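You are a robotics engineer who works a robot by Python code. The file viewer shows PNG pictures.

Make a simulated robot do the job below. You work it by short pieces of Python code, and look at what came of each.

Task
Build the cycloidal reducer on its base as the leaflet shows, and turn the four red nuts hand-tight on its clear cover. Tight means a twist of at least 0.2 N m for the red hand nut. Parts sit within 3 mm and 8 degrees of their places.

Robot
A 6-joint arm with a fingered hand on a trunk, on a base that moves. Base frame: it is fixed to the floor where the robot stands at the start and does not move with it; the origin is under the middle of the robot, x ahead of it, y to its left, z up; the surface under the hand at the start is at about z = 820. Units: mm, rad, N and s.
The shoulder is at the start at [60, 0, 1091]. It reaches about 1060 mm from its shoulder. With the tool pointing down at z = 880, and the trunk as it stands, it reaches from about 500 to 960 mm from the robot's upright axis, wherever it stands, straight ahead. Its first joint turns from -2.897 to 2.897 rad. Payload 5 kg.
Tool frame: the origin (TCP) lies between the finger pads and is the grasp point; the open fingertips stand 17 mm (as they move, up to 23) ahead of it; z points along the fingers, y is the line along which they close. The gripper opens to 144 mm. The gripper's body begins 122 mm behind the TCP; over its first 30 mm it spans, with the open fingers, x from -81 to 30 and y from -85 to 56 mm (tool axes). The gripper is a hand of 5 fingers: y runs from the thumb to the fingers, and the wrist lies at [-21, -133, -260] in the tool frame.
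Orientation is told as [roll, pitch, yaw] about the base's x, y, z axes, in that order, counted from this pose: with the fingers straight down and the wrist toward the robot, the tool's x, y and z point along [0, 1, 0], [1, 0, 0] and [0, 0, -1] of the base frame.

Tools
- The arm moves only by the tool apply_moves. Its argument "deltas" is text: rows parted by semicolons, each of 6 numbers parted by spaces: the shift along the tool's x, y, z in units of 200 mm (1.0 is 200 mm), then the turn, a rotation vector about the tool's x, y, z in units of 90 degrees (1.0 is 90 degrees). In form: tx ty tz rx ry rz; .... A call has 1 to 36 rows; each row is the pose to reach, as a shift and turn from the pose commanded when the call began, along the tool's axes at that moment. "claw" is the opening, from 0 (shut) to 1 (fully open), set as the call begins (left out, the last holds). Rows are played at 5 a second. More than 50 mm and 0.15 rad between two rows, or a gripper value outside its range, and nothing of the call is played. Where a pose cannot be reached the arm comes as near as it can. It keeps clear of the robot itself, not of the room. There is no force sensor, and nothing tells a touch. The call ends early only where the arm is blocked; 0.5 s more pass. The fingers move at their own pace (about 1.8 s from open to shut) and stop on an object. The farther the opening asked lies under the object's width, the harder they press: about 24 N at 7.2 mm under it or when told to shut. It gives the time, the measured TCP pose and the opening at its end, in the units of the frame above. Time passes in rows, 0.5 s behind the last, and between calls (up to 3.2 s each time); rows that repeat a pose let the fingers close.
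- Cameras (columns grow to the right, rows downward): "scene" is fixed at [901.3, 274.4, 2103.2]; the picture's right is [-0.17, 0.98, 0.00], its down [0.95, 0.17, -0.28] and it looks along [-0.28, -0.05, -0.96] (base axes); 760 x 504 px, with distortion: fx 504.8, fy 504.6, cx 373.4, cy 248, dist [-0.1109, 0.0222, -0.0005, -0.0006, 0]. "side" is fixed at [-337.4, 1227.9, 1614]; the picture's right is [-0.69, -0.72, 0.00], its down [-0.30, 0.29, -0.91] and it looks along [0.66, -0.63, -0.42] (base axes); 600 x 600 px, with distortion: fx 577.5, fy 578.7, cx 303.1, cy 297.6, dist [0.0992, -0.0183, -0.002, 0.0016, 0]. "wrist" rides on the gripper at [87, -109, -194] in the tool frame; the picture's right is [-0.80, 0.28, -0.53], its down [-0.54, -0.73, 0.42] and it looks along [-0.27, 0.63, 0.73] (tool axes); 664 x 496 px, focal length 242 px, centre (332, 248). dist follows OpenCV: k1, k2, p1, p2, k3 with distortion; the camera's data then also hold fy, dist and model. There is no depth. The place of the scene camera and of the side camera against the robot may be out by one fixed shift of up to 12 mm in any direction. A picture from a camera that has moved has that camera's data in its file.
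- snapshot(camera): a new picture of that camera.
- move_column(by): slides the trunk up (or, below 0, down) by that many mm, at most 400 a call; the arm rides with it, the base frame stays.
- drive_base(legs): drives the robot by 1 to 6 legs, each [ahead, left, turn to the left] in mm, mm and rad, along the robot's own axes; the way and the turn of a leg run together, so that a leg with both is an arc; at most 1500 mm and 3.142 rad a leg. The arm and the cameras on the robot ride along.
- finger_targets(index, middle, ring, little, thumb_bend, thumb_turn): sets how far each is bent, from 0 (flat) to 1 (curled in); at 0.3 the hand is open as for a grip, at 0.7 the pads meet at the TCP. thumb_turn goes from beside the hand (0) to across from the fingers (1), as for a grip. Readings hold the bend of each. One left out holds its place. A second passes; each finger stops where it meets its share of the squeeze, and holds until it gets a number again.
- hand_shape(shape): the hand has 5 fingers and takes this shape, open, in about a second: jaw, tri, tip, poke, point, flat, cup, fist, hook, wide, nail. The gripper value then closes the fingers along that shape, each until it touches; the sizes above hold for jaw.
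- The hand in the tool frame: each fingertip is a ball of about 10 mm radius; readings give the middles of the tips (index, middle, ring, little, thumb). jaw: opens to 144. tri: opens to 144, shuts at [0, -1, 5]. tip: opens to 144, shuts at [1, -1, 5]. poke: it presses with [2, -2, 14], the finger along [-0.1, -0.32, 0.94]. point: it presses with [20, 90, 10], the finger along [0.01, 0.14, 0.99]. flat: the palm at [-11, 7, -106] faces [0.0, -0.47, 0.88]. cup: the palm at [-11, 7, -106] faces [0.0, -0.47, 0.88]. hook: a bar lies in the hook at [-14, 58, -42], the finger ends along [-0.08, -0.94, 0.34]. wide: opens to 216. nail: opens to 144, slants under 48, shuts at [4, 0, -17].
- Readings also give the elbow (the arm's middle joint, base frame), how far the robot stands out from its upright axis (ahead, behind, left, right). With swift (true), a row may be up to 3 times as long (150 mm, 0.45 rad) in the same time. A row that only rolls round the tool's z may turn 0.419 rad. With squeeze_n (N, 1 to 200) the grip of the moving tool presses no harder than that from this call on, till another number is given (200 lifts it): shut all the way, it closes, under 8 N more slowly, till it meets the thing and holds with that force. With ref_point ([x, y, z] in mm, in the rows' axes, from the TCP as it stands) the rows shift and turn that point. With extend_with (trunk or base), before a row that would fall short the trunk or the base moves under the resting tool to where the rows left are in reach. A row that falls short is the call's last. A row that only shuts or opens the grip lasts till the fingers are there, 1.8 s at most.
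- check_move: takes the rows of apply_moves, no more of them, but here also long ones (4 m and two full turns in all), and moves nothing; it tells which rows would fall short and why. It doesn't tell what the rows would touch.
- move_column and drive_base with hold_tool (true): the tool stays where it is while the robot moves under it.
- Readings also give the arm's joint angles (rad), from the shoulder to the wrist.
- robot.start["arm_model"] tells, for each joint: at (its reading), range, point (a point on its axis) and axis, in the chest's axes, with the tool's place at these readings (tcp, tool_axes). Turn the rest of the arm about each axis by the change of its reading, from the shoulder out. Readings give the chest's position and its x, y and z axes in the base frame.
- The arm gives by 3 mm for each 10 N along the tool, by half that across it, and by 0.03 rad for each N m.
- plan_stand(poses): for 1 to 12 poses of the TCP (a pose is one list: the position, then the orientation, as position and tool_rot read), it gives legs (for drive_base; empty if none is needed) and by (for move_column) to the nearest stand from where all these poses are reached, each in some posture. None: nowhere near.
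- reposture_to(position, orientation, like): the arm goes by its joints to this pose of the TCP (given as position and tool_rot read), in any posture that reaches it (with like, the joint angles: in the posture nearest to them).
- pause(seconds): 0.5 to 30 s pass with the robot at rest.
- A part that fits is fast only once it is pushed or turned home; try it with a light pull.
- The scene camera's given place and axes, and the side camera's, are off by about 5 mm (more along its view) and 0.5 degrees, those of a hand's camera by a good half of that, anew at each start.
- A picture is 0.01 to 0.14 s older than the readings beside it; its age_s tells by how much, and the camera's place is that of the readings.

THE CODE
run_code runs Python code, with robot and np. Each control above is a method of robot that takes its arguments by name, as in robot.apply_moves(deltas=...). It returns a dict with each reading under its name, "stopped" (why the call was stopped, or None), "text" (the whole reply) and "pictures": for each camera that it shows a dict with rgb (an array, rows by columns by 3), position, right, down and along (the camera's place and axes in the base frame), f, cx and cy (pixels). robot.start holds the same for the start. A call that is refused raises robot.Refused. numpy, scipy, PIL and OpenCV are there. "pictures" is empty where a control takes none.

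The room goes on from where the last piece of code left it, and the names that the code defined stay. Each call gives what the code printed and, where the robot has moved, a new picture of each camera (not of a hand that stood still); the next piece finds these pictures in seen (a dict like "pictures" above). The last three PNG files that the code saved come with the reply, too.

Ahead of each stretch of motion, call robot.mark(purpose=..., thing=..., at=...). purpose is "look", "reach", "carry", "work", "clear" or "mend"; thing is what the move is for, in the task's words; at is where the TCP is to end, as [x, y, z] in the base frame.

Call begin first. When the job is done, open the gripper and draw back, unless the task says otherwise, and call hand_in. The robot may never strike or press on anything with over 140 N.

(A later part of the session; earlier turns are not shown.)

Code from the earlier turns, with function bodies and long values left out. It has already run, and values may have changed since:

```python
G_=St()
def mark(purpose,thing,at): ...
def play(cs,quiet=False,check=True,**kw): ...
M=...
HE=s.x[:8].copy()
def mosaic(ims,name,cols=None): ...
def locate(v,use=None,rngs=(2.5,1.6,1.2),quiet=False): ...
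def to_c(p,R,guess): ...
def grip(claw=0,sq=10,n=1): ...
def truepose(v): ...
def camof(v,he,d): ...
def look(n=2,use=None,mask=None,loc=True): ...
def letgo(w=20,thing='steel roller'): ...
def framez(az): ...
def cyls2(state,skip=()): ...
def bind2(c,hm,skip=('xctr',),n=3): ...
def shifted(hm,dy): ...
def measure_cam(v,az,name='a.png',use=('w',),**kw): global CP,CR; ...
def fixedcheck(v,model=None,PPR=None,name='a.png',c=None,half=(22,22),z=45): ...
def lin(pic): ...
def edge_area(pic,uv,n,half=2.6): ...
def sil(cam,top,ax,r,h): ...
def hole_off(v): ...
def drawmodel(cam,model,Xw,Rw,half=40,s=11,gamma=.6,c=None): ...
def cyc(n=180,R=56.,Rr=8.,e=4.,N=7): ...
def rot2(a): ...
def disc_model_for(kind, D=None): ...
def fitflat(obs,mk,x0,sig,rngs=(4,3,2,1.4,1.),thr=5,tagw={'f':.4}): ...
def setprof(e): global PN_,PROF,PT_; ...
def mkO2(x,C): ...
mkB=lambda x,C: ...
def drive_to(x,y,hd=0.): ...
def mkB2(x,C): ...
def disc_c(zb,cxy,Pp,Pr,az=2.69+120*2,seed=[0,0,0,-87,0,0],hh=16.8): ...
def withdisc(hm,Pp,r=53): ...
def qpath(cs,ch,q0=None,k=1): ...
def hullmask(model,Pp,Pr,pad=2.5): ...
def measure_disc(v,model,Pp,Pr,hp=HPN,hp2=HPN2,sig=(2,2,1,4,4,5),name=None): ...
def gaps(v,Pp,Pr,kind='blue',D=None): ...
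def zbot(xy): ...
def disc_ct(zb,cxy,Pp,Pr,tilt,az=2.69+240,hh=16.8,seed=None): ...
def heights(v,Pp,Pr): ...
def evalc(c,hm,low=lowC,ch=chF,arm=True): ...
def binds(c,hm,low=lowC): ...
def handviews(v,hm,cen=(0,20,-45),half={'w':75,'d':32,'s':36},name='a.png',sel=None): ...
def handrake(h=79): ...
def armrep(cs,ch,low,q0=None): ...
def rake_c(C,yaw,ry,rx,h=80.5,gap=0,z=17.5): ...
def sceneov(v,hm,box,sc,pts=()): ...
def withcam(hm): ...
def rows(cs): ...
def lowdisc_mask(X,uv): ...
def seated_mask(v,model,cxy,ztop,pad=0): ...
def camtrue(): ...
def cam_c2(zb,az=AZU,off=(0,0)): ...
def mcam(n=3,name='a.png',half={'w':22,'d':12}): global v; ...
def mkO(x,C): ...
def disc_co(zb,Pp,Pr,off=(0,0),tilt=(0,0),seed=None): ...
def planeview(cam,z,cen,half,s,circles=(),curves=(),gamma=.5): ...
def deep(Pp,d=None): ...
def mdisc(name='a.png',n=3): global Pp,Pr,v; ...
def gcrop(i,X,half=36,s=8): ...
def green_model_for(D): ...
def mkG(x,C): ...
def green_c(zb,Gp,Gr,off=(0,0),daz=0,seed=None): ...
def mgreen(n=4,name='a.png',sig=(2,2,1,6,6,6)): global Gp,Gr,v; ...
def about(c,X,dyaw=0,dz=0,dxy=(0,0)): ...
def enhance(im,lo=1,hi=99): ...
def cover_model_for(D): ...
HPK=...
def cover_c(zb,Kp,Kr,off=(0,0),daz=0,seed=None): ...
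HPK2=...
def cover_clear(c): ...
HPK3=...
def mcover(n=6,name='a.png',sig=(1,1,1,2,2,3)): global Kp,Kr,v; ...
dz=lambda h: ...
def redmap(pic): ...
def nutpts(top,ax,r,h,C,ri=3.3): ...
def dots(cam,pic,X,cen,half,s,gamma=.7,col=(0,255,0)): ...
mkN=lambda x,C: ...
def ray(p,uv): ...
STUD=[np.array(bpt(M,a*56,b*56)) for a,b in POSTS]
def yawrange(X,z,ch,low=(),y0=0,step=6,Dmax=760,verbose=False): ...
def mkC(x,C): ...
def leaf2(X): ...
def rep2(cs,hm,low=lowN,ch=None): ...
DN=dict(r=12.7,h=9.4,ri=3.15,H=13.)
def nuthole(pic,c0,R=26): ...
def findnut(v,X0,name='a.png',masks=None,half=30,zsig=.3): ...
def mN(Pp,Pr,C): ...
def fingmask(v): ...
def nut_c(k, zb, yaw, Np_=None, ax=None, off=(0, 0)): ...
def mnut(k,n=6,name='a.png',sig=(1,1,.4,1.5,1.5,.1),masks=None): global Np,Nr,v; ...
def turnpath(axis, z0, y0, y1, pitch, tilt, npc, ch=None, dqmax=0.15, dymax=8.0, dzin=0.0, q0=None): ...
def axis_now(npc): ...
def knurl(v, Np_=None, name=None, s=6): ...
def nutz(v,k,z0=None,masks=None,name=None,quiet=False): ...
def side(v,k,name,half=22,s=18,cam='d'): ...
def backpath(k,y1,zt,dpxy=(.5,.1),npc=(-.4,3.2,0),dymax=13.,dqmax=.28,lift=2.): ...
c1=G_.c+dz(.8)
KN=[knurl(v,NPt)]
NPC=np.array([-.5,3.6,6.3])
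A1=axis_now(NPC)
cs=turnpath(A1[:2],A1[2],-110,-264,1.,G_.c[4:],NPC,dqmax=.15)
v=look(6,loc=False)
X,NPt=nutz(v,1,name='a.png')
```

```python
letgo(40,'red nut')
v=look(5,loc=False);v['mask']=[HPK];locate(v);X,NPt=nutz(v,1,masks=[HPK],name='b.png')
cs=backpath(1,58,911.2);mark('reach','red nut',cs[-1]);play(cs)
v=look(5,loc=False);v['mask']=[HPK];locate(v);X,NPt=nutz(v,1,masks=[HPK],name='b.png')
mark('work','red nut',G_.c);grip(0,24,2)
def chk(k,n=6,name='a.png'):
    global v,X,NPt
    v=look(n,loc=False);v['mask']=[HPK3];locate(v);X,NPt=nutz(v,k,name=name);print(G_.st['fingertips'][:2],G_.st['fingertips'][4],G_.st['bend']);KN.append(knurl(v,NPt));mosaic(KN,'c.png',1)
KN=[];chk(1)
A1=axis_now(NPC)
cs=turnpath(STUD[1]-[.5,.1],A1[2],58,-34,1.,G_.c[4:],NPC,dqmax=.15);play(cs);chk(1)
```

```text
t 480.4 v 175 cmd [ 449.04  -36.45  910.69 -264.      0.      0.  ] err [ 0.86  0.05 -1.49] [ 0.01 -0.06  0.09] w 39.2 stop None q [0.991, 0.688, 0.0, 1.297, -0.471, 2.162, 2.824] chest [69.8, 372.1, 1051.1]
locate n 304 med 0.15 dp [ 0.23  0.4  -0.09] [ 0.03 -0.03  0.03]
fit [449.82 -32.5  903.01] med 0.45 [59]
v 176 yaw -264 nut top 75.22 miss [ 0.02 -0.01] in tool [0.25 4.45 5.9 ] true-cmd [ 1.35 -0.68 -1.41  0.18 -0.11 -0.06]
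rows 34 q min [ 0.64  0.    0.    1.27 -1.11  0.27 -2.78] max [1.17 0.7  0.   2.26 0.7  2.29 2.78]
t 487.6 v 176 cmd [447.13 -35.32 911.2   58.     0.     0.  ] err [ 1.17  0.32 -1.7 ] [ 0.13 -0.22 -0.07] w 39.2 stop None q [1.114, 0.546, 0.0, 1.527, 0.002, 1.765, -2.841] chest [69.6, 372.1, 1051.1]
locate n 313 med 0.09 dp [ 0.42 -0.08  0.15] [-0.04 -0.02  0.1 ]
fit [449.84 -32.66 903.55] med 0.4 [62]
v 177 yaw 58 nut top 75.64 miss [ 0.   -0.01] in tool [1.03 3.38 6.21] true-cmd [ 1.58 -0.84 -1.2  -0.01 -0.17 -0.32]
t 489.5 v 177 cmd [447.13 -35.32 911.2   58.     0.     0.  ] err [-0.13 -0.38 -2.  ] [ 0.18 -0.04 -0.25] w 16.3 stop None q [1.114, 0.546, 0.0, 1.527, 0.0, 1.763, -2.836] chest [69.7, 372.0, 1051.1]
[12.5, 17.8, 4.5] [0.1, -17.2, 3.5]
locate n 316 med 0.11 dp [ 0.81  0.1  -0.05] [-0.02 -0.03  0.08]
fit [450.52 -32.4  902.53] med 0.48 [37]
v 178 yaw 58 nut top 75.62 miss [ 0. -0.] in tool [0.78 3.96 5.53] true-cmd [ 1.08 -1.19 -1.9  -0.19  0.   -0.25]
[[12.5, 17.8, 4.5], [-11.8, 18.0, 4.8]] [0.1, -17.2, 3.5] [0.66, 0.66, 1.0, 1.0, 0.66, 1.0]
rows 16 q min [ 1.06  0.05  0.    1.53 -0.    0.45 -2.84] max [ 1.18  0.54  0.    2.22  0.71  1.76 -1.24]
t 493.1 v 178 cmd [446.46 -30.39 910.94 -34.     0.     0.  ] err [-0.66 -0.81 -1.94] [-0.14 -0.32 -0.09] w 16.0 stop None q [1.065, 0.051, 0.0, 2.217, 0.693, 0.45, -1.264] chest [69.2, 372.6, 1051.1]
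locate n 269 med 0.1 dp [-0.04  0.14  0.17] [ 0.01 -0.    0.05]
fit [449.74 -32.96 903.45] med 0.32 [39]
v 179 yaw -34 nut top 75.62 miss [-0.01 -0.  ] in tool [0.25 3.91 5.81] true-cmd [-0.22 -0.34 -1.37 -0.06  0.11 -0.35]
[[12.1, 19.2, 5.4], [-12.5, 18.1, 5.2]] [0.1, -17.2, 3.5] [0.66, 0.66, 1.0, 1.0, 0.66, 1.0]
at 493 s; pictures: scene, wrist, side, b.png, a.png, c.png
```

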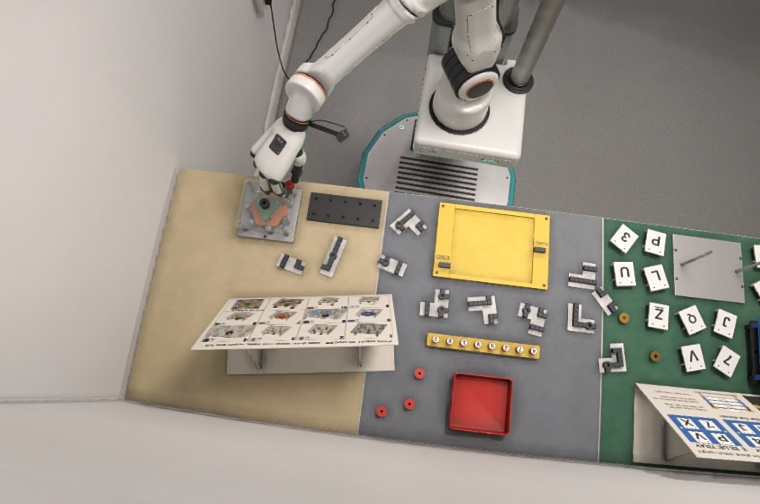

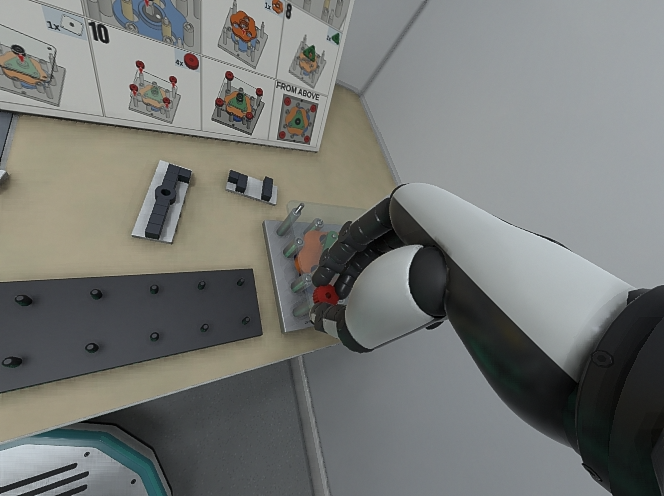

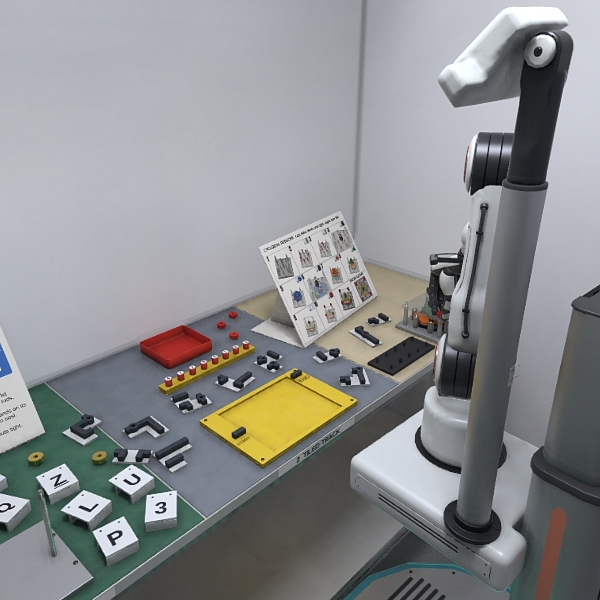

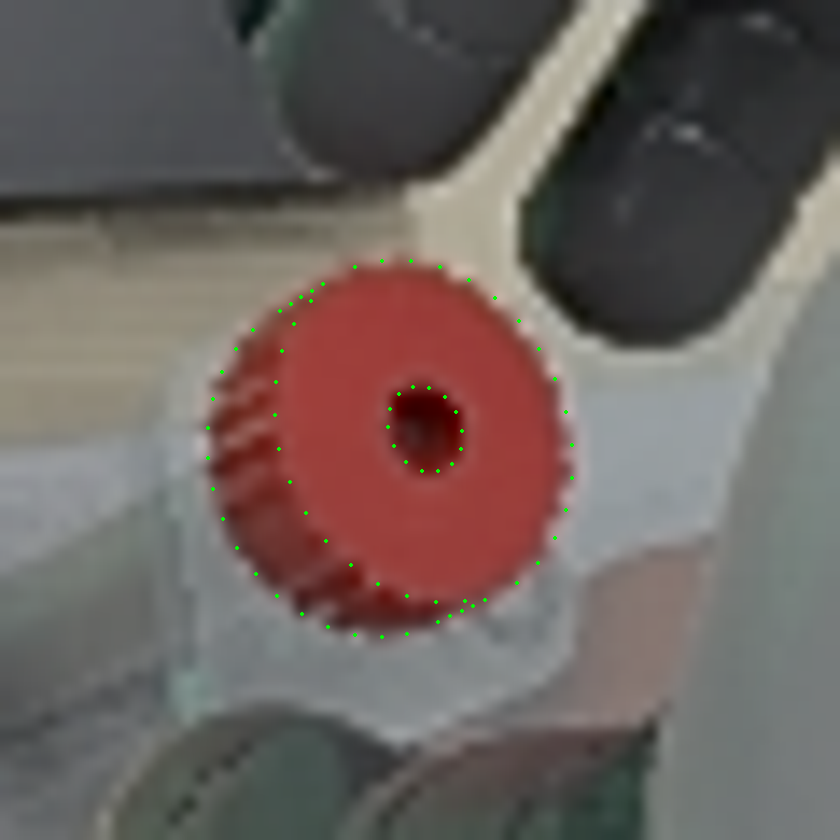

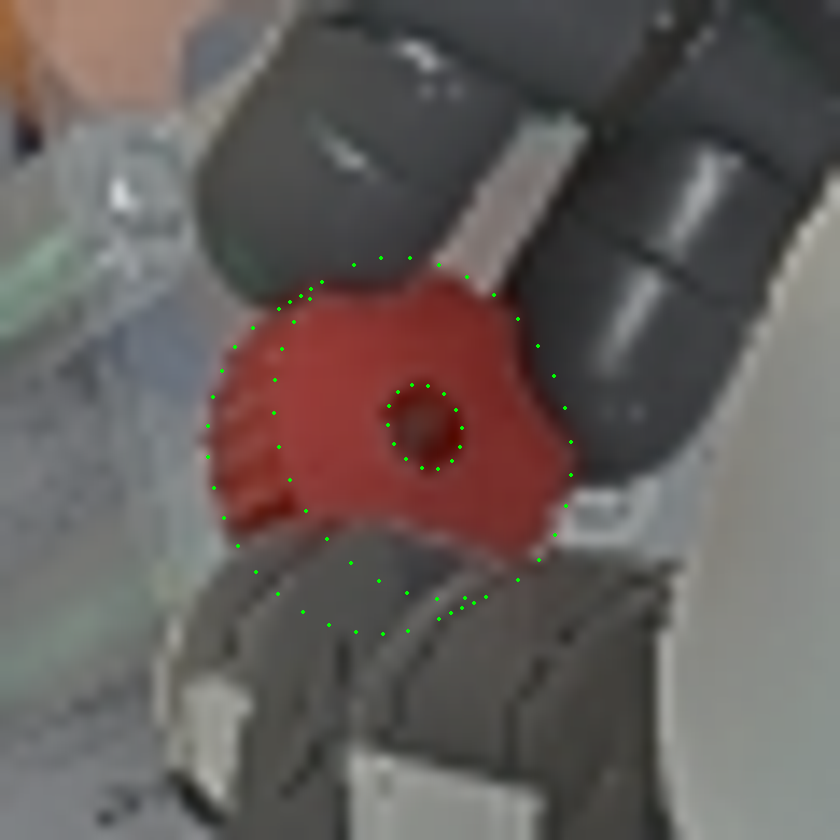

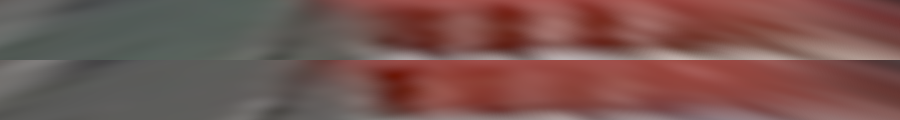

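```python
A1=axis_now(NPC)
cs=turnpath(A1[:2],A1[2],-34,-140,1.,G_.c[4:],NPC,dqmax=.15);play(cs);chk(1)
```

```text
rows 27 q min [ 0.63 -0.    0.    1.85 -1.12  0.26 -1.24] max [1.06 0.33 0.   2.27 0.67 1.45 1.71]
t 498.7 v 179 cmd [ 452.24  -30.89  910.65 -140.      0.      0.  ] err [ 0.26 -0.21 -1.85] [-0.54 -0.07 -0.09] w 14.6 stop None q [0.634, 0.326, 0.0, 1.859, -1.093, 1.445, 1.728] chest [69.7, 372.6, 1051.1]
locate n 332 med 0.16 dp [0.4  0.9  0.52] [0.06 0.02 0.22]
fit [449.39 -32.78 903.02] med 0.39 [39]
v 180 yaw -140 nut top 75.23 miss [ 0.   -0.04] in tool [0.13 4.29 6.32] true-cmd [ 0.62  1.04 -0.95  0.12  0.33 -0.26]
[[12.1, 19.2, 5.4], [-12.5, 18.1, 5.2]] [0.6, -16.0, 3.6] [0.66, 0.66, 1.0, 1.0, 0.67, 1.0]
at 499 s; pictures: scene, wrist, side, a.png, c.png
```

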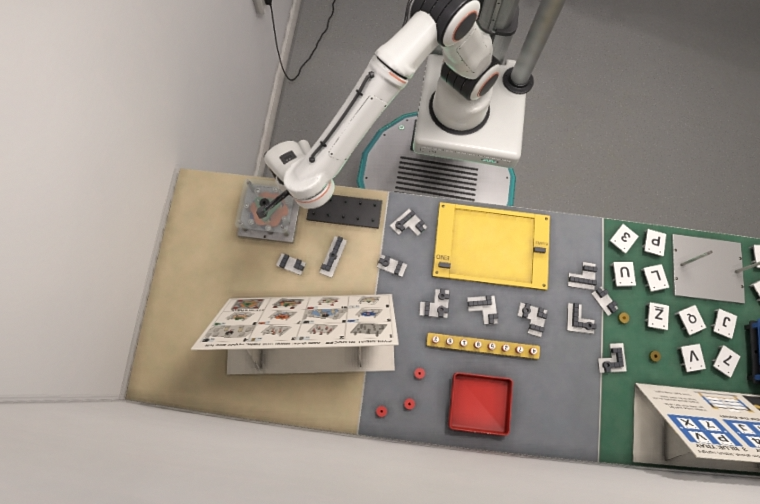

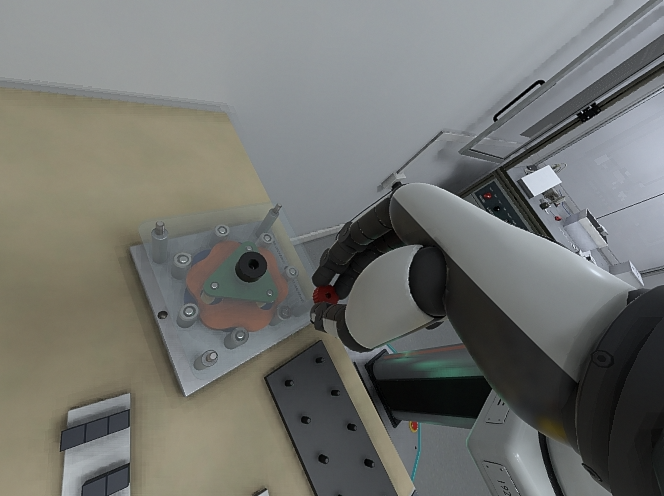

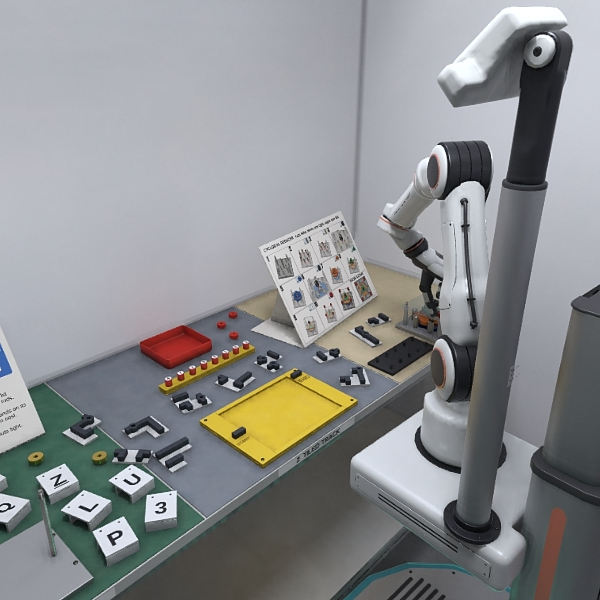

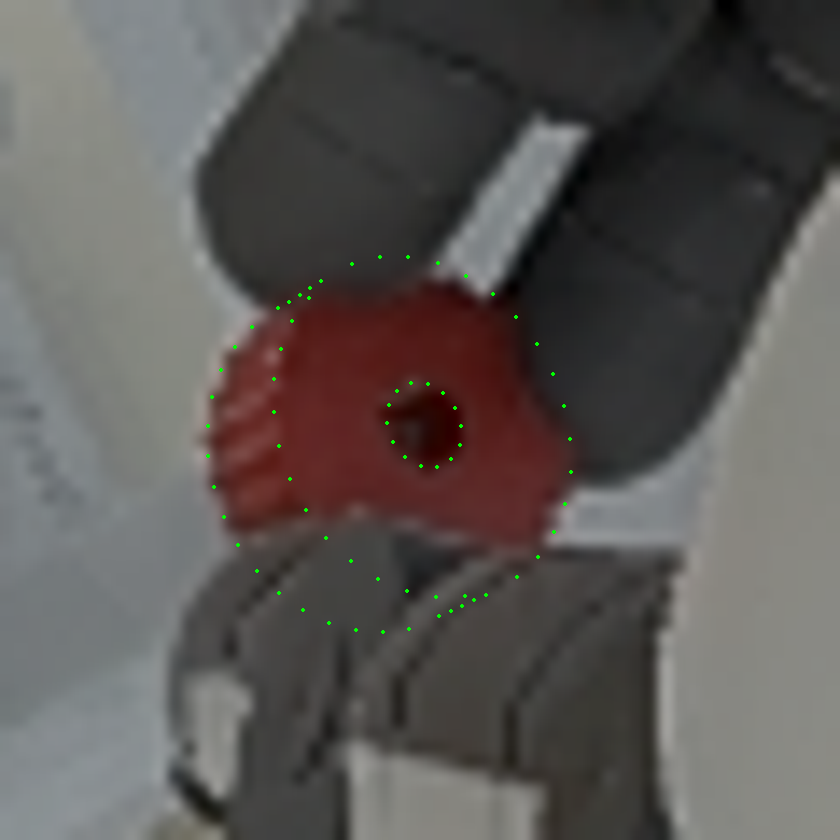

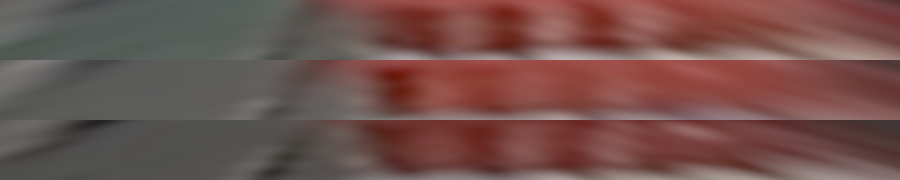

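```python
A1=axis_now(NPC)
cs=turnpath(A1[:2],A1[2],-140,-264,1.,G_.c[4:],NPC,dqmax=.15);play(cs);chk(1)
```

```text
rows 20 q min [ 0.63  0.33  0.    1.25 -1.09  1.45  1.71] max [ 0.99  0.71  0.    1.85 -0.47  2.29  2.83]
t 503.1 v 180 cmd [ 449.04  -36.45  910.31 -264.      0.      0.  ] err [-0.54 -1.05 -1.51] [-0.24  0.09  0.03] w 16.3 stop None q [0.991, 0.686, 0.0, 1.302, -0.466, 2.152, 2.834] chest [69.8, 372.3, 1051.1]
locate n 294 med 0.14 dp [ 0.95  0.8  -0.53] [ 0.05 -0.05  0.03]
fit [450.05 -32.49 901.51] med 0.45 [39]
v 181 yaw -264 nut top 73.89 miss [ 0.18 -0.11] in tool [0.37 3.94 6.  ] true-cmd [ 1.58 -0.24 -2.24 -0.01  0.01  0.13]
[[12.9, 18.5, 4.6], [-12.5, 18.1, 5.2]] [0.6, -16.0, 3.6] [0.66, 0.66, 1.0, 1.0, 0.66, 1.0]
at 503 s; pictures: scene, wrist, side, a.png, c.png
```

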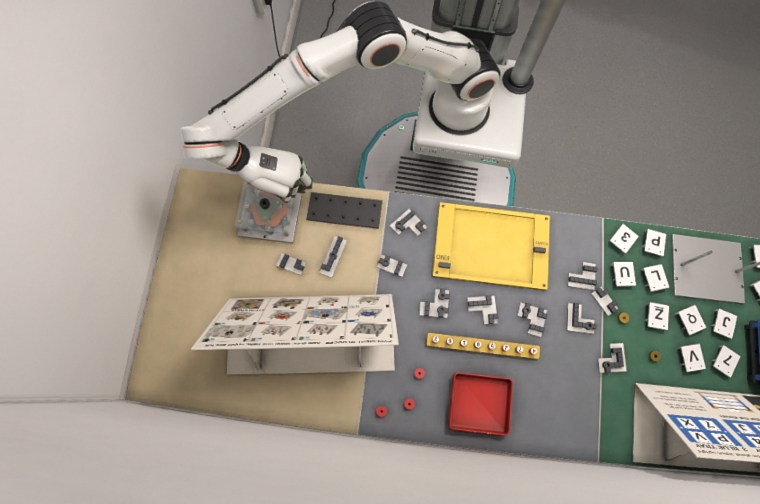

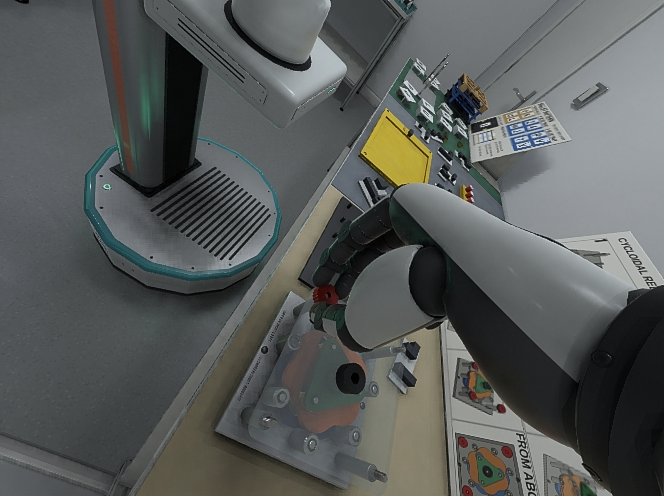

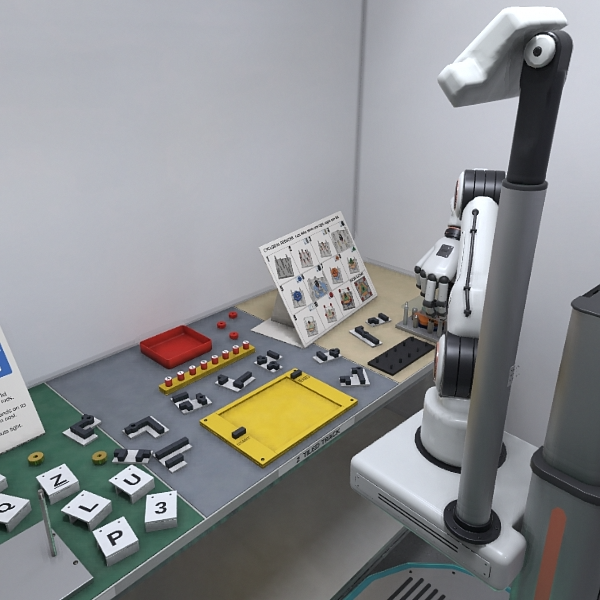

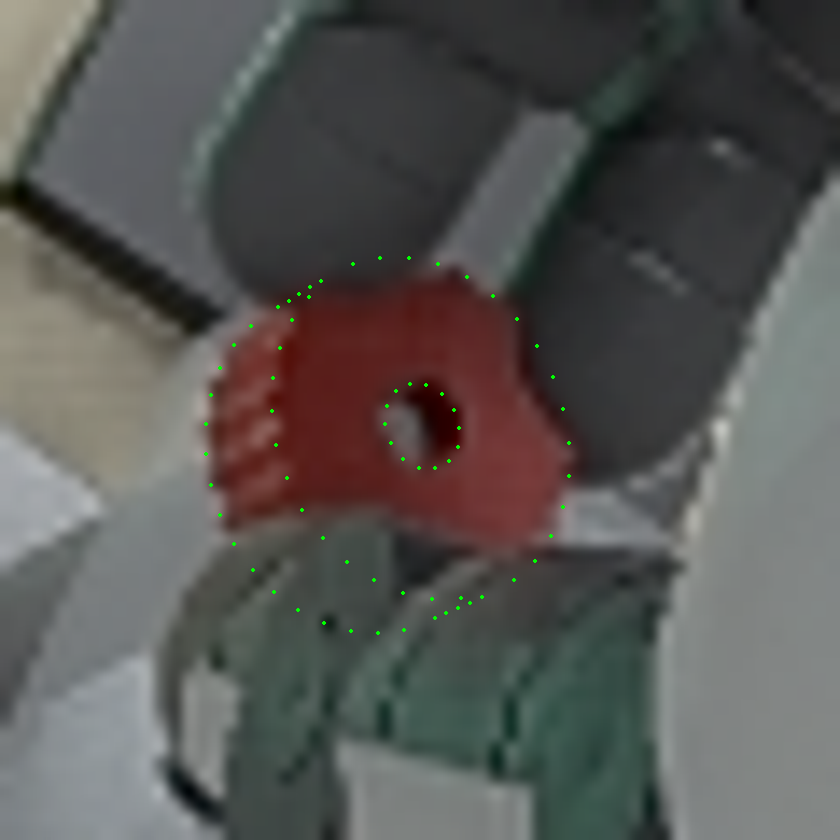

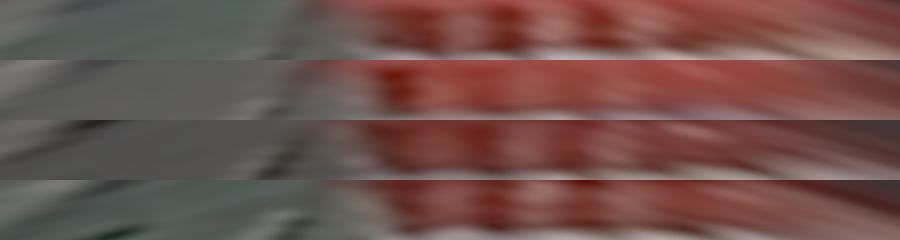

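```python
def regrip(k,y1,zt,dpxy=(.5,.1),**kw):
    global v,X,NPt,KN
    letgo(40,'red nut')
    v=look(5,loc=False);v['mask']=[HPK];locate(v);X,NPt=nutz(v,k,masks=[HPK],name='b.png')
    cs=backpath(k,y1,zt,dpxy=dpxy,**kw);mark('reach','red nut',cs[-1]);play(cs)
    v=look(5,loc=False);v['mask']=[HPK];locate(v);X,NPt=nutz(v,k,masks=[HPK],name='b.png')
    assert abs(NPt[0])<3.5 and abs(NPt[1]-3)<3.5
    mark('work','red nut',G_.c);grip(0,24,2);KN=[];chk(k)
def turn(y1,k=1,pitch=1.,axis=None,dzin=0,**kw):
    A1=axis_now(NPC);play(turnpath(A1[:2] if axis is None else axis,A1[2],G_.c[3],y1,pitch,G_.c[4:],NPC,dzin=dzin,**kw));chk(k)
regrip(1,58,910.3)
turn(-80,axis=STUD[1]-[.5,.1])
```

```text
t 504.8 v 181 cmd [ 449.04  -36.45  910.31 -264.      0.      0.  ] err [-0.14 -1.25 -1.11] [-0.24  0.09  0.03] w 41.7 stop None q [0.99, 0.684, 0.0, 1.302, -0.466, 2.152, 2.833] chest [69.8, 372.1, 1051.1]
locate n 299 med 0.14 dp [ 0.84  0.84 -0.42] [ 0.04 -0.07  0.04]
fit [449.88 -32.39 901.99] med 0.45 [60]
v 182 yaw -264 nut top 74.37 miss [ 0.01 -0.01] in tool [0.8  4.23 6.16] true-cmd [ 1.86 -0.38 -1.59  0.05 -0.05  0.19]
rows 35 q min [ 0.64  0.    0.    1.27 -1.11  0.27 -2.78] max [1.17 0.7  0.   2.26 0.7  2.28 2.78]
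t 512.1 v 182 cmd [447.13 -35.32 910.3   58.     0.     0.  ] err [ 0.27 -0.08 -1.6 ] [ 0.12 -0.14  0.04] w 41.7 stop None q [1.114, 0.545, 0.0, 1.529, 0.002, 1.761, -2.841] chest [69.7, 372.0, 1051.1]
locate n 321 med 0.1 dp [0.64 0.36 0.35] [-0.01 -0.06  0.08]
fit [449.84 -32.63 902.64] med 0.44 [63]
v 183 yaw 58 nut top 74.75 miss [-0.01  0.02] in tool [0.63 3.28 6.35] true-cmd [ 1.29 -0.5  -1.04  0.04 -0.18 -0.26]
t 514.4 v 183 cmd [447.13 -35.32 910.3   58.     0.     0.  ] err [ 0.07  0.02 -2.  ] [ 0.26 -0.03 -0.36] w 18.7 stop None q [1.112, 0.546, 0.0, 1.529, 0.0, 1.761, -2.834] chest [69.6, 372.1, 1051.1]
[13.0, 16.8, 5.6] [-0.2, -17.4, 2.8]
locate n 319 med 0.1 dp [ 0.65 -0.16 -0.03] [-0.02 -0.    0.05]
fit [451.01 -32.22 900.86] med 0.38 [40]
v 184 yaw 58 nut top 74.68 miss [ 0.   -0.01] in tool [0.36 3.22 5.89] true-cmd [ 1.13 -0.35 -1.58 -0.21  0.13 -0.22]
[[13.0, 16.8, 5.6], [-13.2, 18.6, 4.7]] [-0.2, -17.4, 2.8] [0.66, 0.66, 1.0, 1.0, 0.65, 1.0]
rows 33 q min [ 0.78 -0.    0.    1.53 -1.01  0.26 -2.84] max [1.18 0.54 0.   2.27 0.71 1.76 1.18]
t 521.5 v 184 cmd [449.03 -29.19 909.92 -80.     0.     0.  ] err [-1.03  1.19 -0.92] [-0.2  -0.21 -0.04] w 17.0 stop None q [0.787, 0.028, 0.0, 2.243, -1.012, 0.539, 1.194] chest [69.4, 372.7, 1051.1]
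locate n 277 med 0.09 dp [ 0.11 -0.33  0.26] [-0.    0.    0.09]
fit [449.58 -33.04 905.93] med 0.85 [20]
v 185 yaw -80 nut top 78.19 miss [ 0.06 -0.03] in tool [-0.15  3.94  2.88] true-cmd [ 0.15  0.35 -0.69 -0.02  0.27 -0.23]
[[12.4, 17.2, 6.1], [-13.0, 19.1, 4.8]] [-0.3, -16.6, 3.1] [0.66, 0.66, 1.0, 1.0, 0.66, 1.0]
at 522 s; pictures: scene, wrist, side, b.png, a.png, c.png
```

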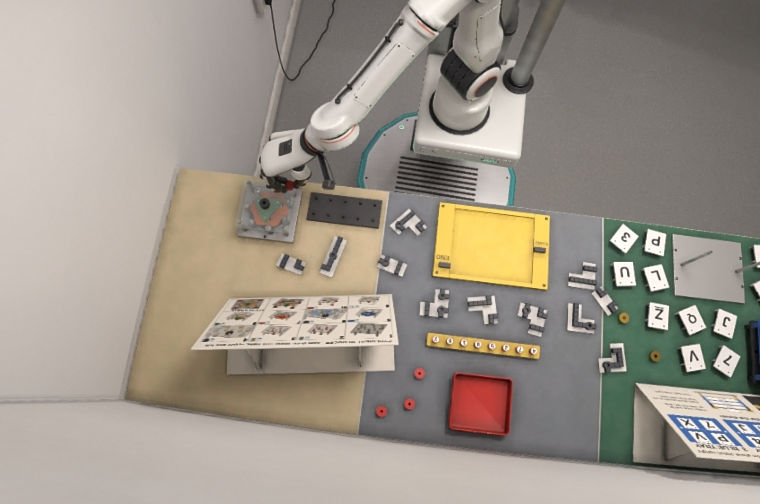

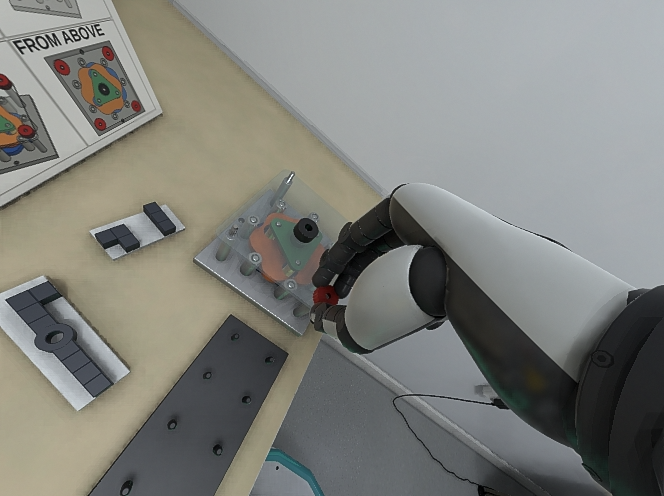

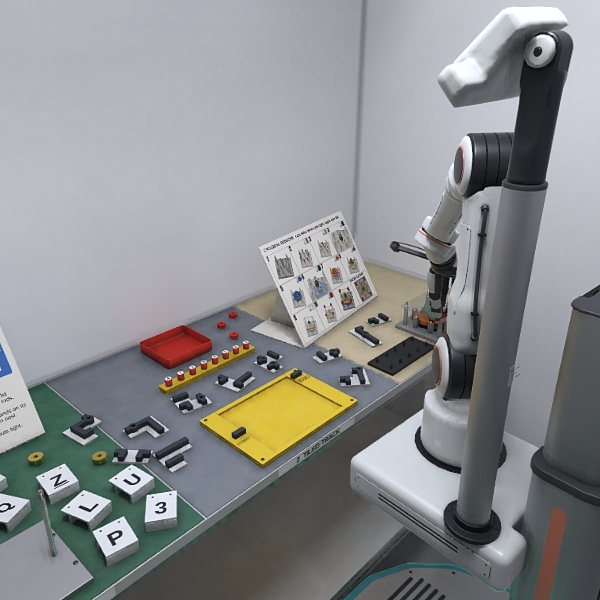

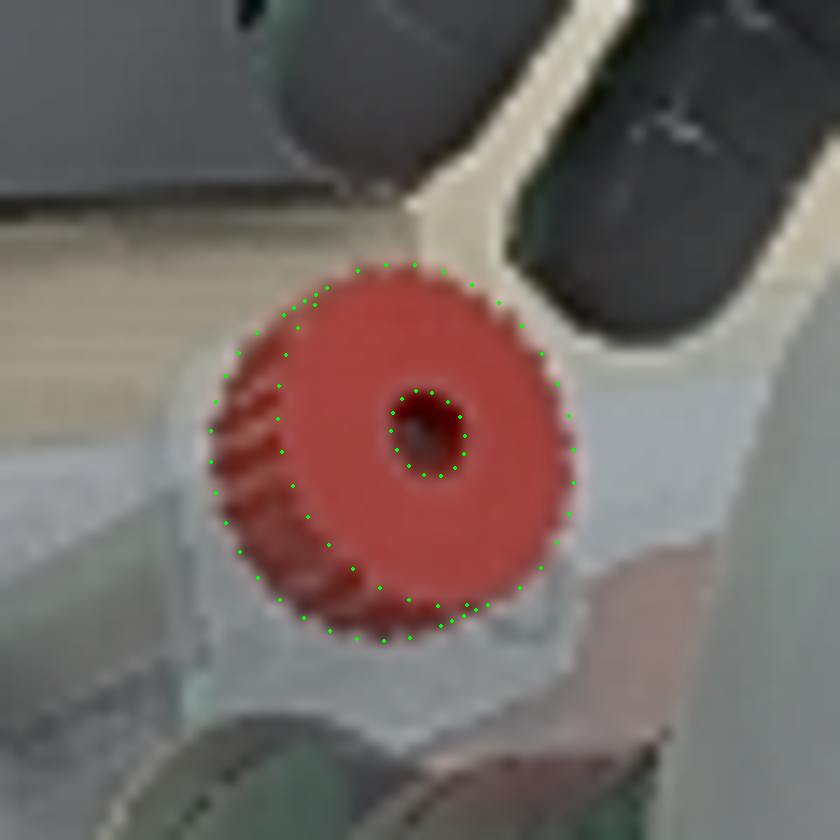

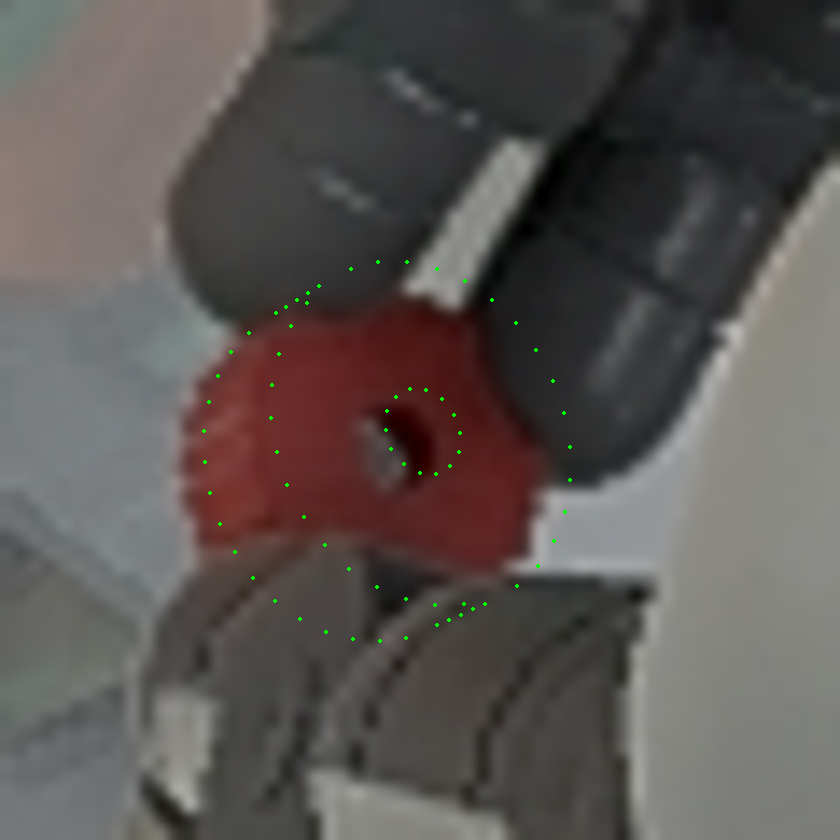

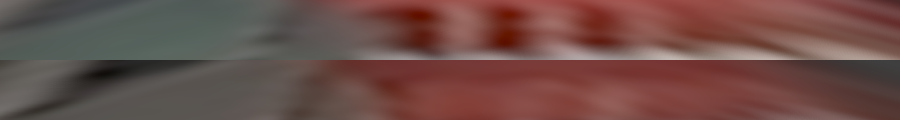

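```python
ZN={}
def nutz(v,k,z0=None,masks=None,name=None,quiet=False):
    cam=camof(v,HE,v['dp']);p,R=truepose(v)
    X=np.r_[STUD[k],ZN.get(k,M['bz']+77) if z0 is None else z0]
    mk=lambda x,C:nutpts(np.array(x[:3]),[0,0,-1],DN['r'],DN['h'],C,DN['ri'])
    x=fitflat([(cam,v['w'],[HPK2] if masks is None else masks,1)],mk,X,(.5,.5,1.2),rngs=(1.8,1.3,1),thr=2,tagw={'f':.3,'i':.6})
    d=x-cam['position'];d/=np.linalg.norm(d);t=((STUD[k]-cam['position'][:2])@d[:2])/(d[:2]@d[:2]);X=cam['position']+t*d;ZN[k]=X[2]
    if name: dots(cam,v['w'],mk(X,cam['position'])[0],X,30,14).save(name)
    if not quiet: print('v',v['i'],'yaw %.0f'%v['c'][3],'nut top %.2f'%(X[2]-M['bz']),'miss',X[:2]-STUD[k],'in tool',R.T@(X-p),'true-cmd',to_c(p,R,v['c'])-v['c'])
    return X,R.T@(X-p)
X,NPt=nutz(v,1,M['bz']+74.3);KN[-1]=knurl(v,NPt)
turn(-180)
```

```text
fit [449.36 -32.77 902.27] med 0.24 [41]
v 185 yaw -80 nut top 74.35 miss [-0.22  0.11] in tool [-0.43  3.74  6.72] true-cmd [ 0.15  0.35 -0.69 -0.02  0.27 -0.23]
rows 17 q min [ 0.63  0.03  0.    1.52 -1.12  0.55  1.18] max [ 0.78  0.55  0.    2.24 -1.    1.94  1.91]
t 525.2 v 185 cmd [ 452.76  -33.32  909.64 -180.      0.      0.  ] err [ 0.64 -0.58 -2.64] [-0.06  0.17  0.15] w 17.7 stop None q [0.702, 0.55, 0.0, 1.524, -1.031, 1.937, 1.913] chest [69.9, 372.5, 1051.1]
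locate n 373 med 0.17 dp [0.21 0.52 0.31] [0.01 0.07 0.17]
fit [449.55 -32.69 901.39] med 0.32 [40]
v 186 yaw -180 nut top 73.38 miss [-0.03 -0.04] in tool [-0.12  4.1   6.37] true-cmd [ 1.01  0.48 -1.74  0.34  0.11 -0.28]
[[11.7, 18.2, 4.9], [-11.8, 19.7, 3.6]] [0.3, -15.7, 2.5] [0.66, 0.66, 1.0, 1.0, 0.66, 1.0]
at 525 s; pictures: scene, wrist, side, a.png, c.png
```

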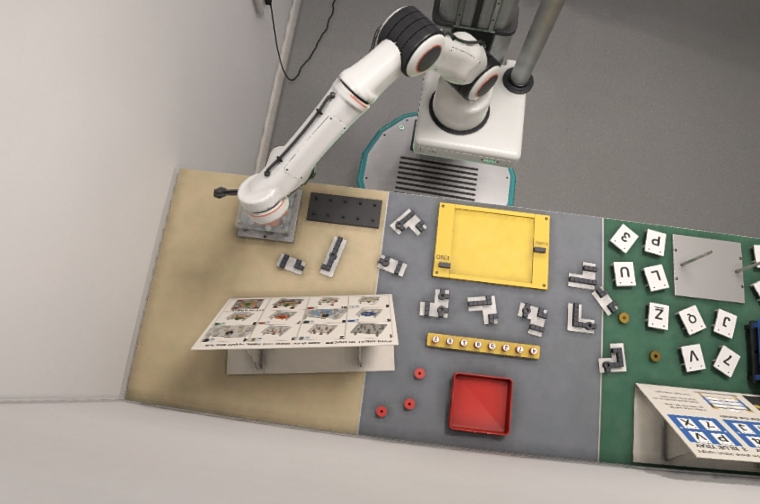

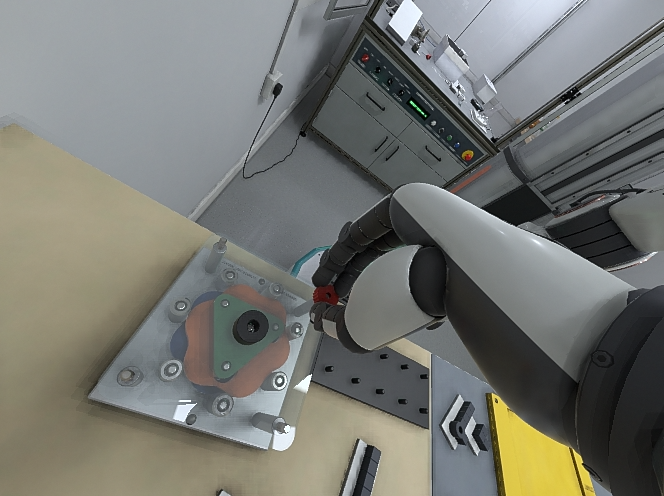

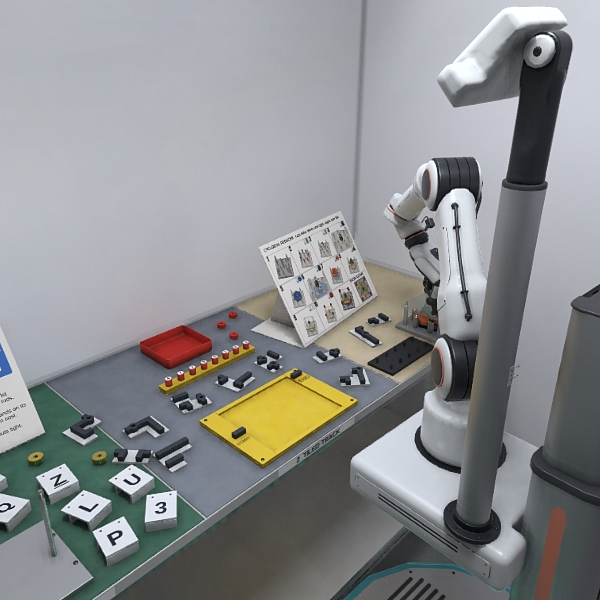

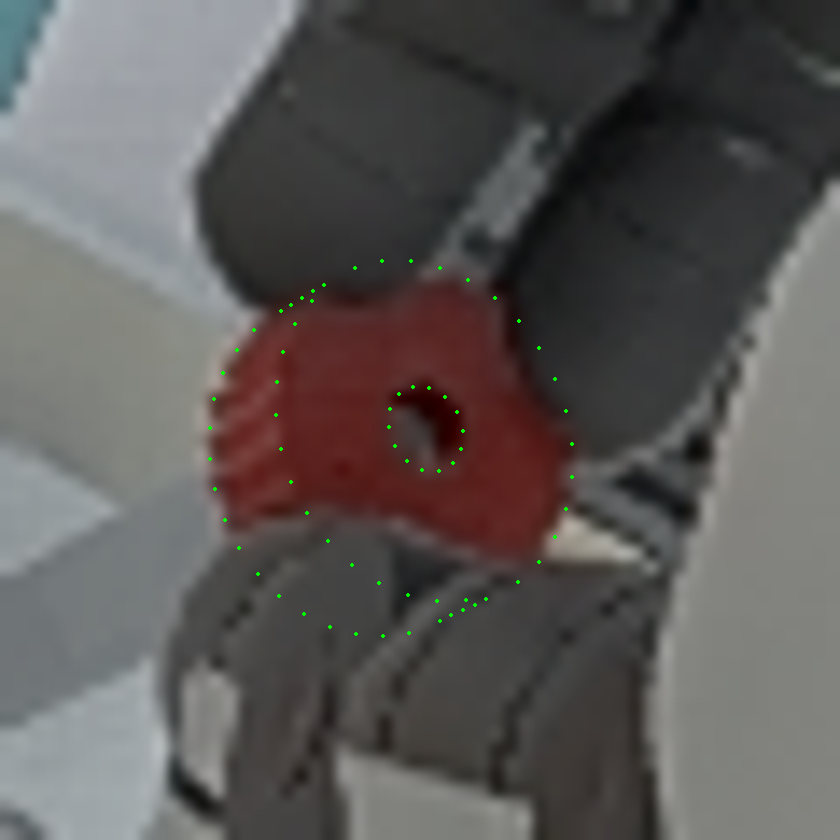

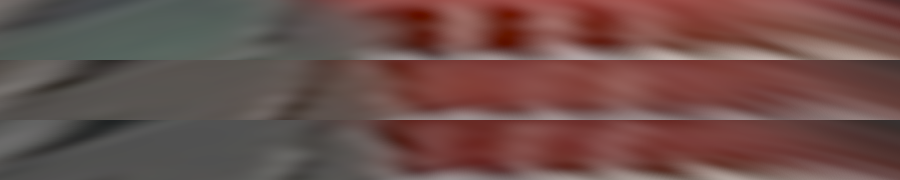

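```python
turn(-202.5)
```

```text
rows 7 q min [ 0.7   0.55  0.    1.37 -1.03  1.94  1.91] max [ 0.77  0.64  0.    1.52 -0.97  2.15  2.05]
t 526.9 v 186 cmd [ 452.3   -34.66  909.58 -202.5     0.      0.  ] err [ 0.1   0.46 -1.48] [-0.39  0.41 -0.11] w 17.8 stop None q [0.768, 0.648, 0.0, 1.368, -0.979, 2.155, 2.058] chest [69.9, 372.4, 1051.1]
locate n 321 med 0.18 dp [0.44 0.97 0.66] [0.06 0.01 0.08]
fit [449.45 -32.24 901.7 ] med 0.29 [39]
v 187 yaw -202 nut top 74.26 miss [0.06 0.03] in tool [0.11 4.18 6.29] true-cmd [ 1.36  0.5  -0.88 -0.08  0.36 -0.27]
[[11.7, 18.2, 4.9], [-11.8, 19.7, 3.6]] [0.3, -15.7, 2.5] [0.66, 0.66, 1.0, 1.0, 0.66, 1.0]
at 527 s; pictures: scene, wrist, side, a.png, c.png
```

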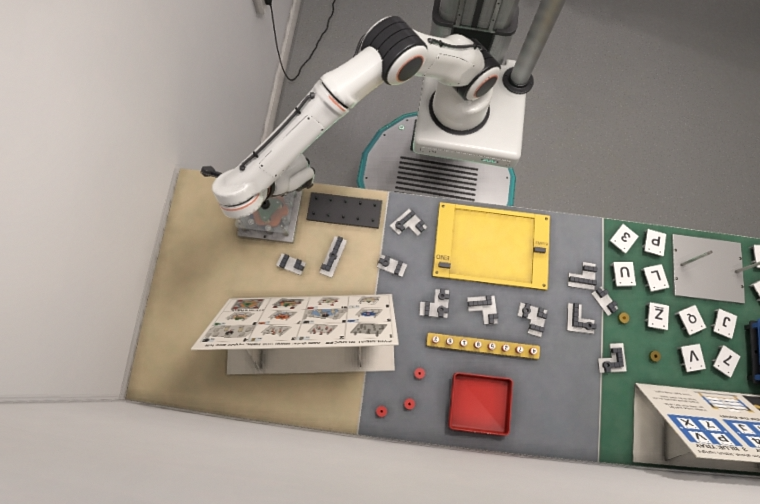

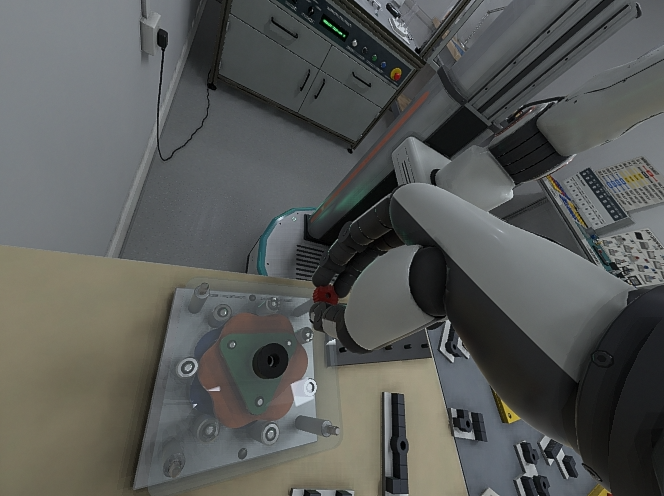

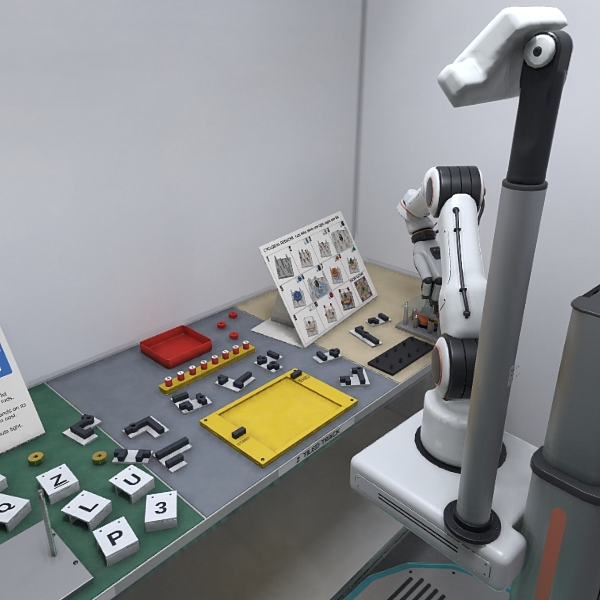

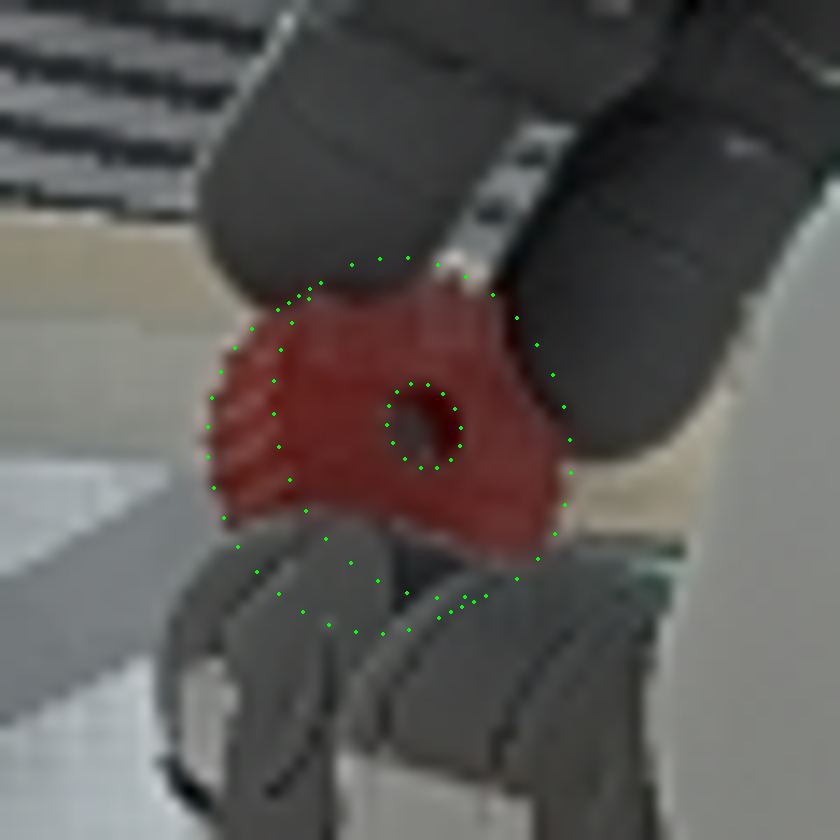

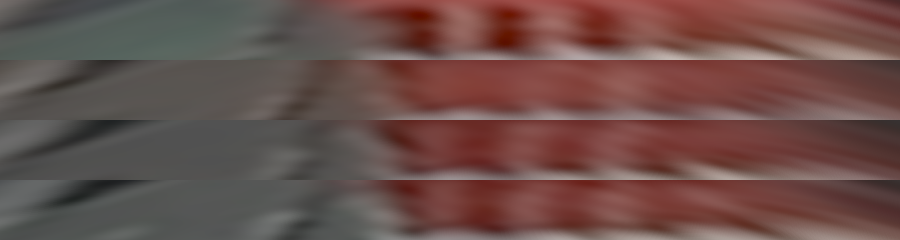

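```python
turn(-264)
```

```text
rows 12 q min [ 0.77  0.64  0.    1.26 -0.97  2.15  2.05] max [ 0.99  0.71  0.    1.37 -0.47  2.29  2.83]
t 529.6 v 187 cmd [ 449.04  -36.45  909.41 -264.      0.      0.  ] err [-1.64  0.65 -1.11] [ 0.17  0.54 -0.2 ] w 18.0 stop None q [0.991, 0.693, 0.0, 1.293, -0.473, 2.166, 2.831] chest [69.5, 372.2, 1051.1]
locate n 297 med 0.14 dp [ 1.22 -0.25 -0.39] [ 0.   -0.1   0.14]
fit [449.71 -32.73 901.55] med 0.25 [41]
v 188 yaw -264 nut top 73.40 miss [ 0.04 -0.02] in tool [-0.33  3.93  6.3 ] true-cmd [ 0.78 -0.25 -1.55 -0.06  0.32 -0.22]
[[12.4, 16.6, 5.4], [-13.3, 18.7, 3.6]] [0.4, -16.1, 3.2] [0.66, 0.66, 1.0, 1.0, 0.66, 1.0]
at 530 s; pictures: scene, wrist, side, a.png, c.png
```

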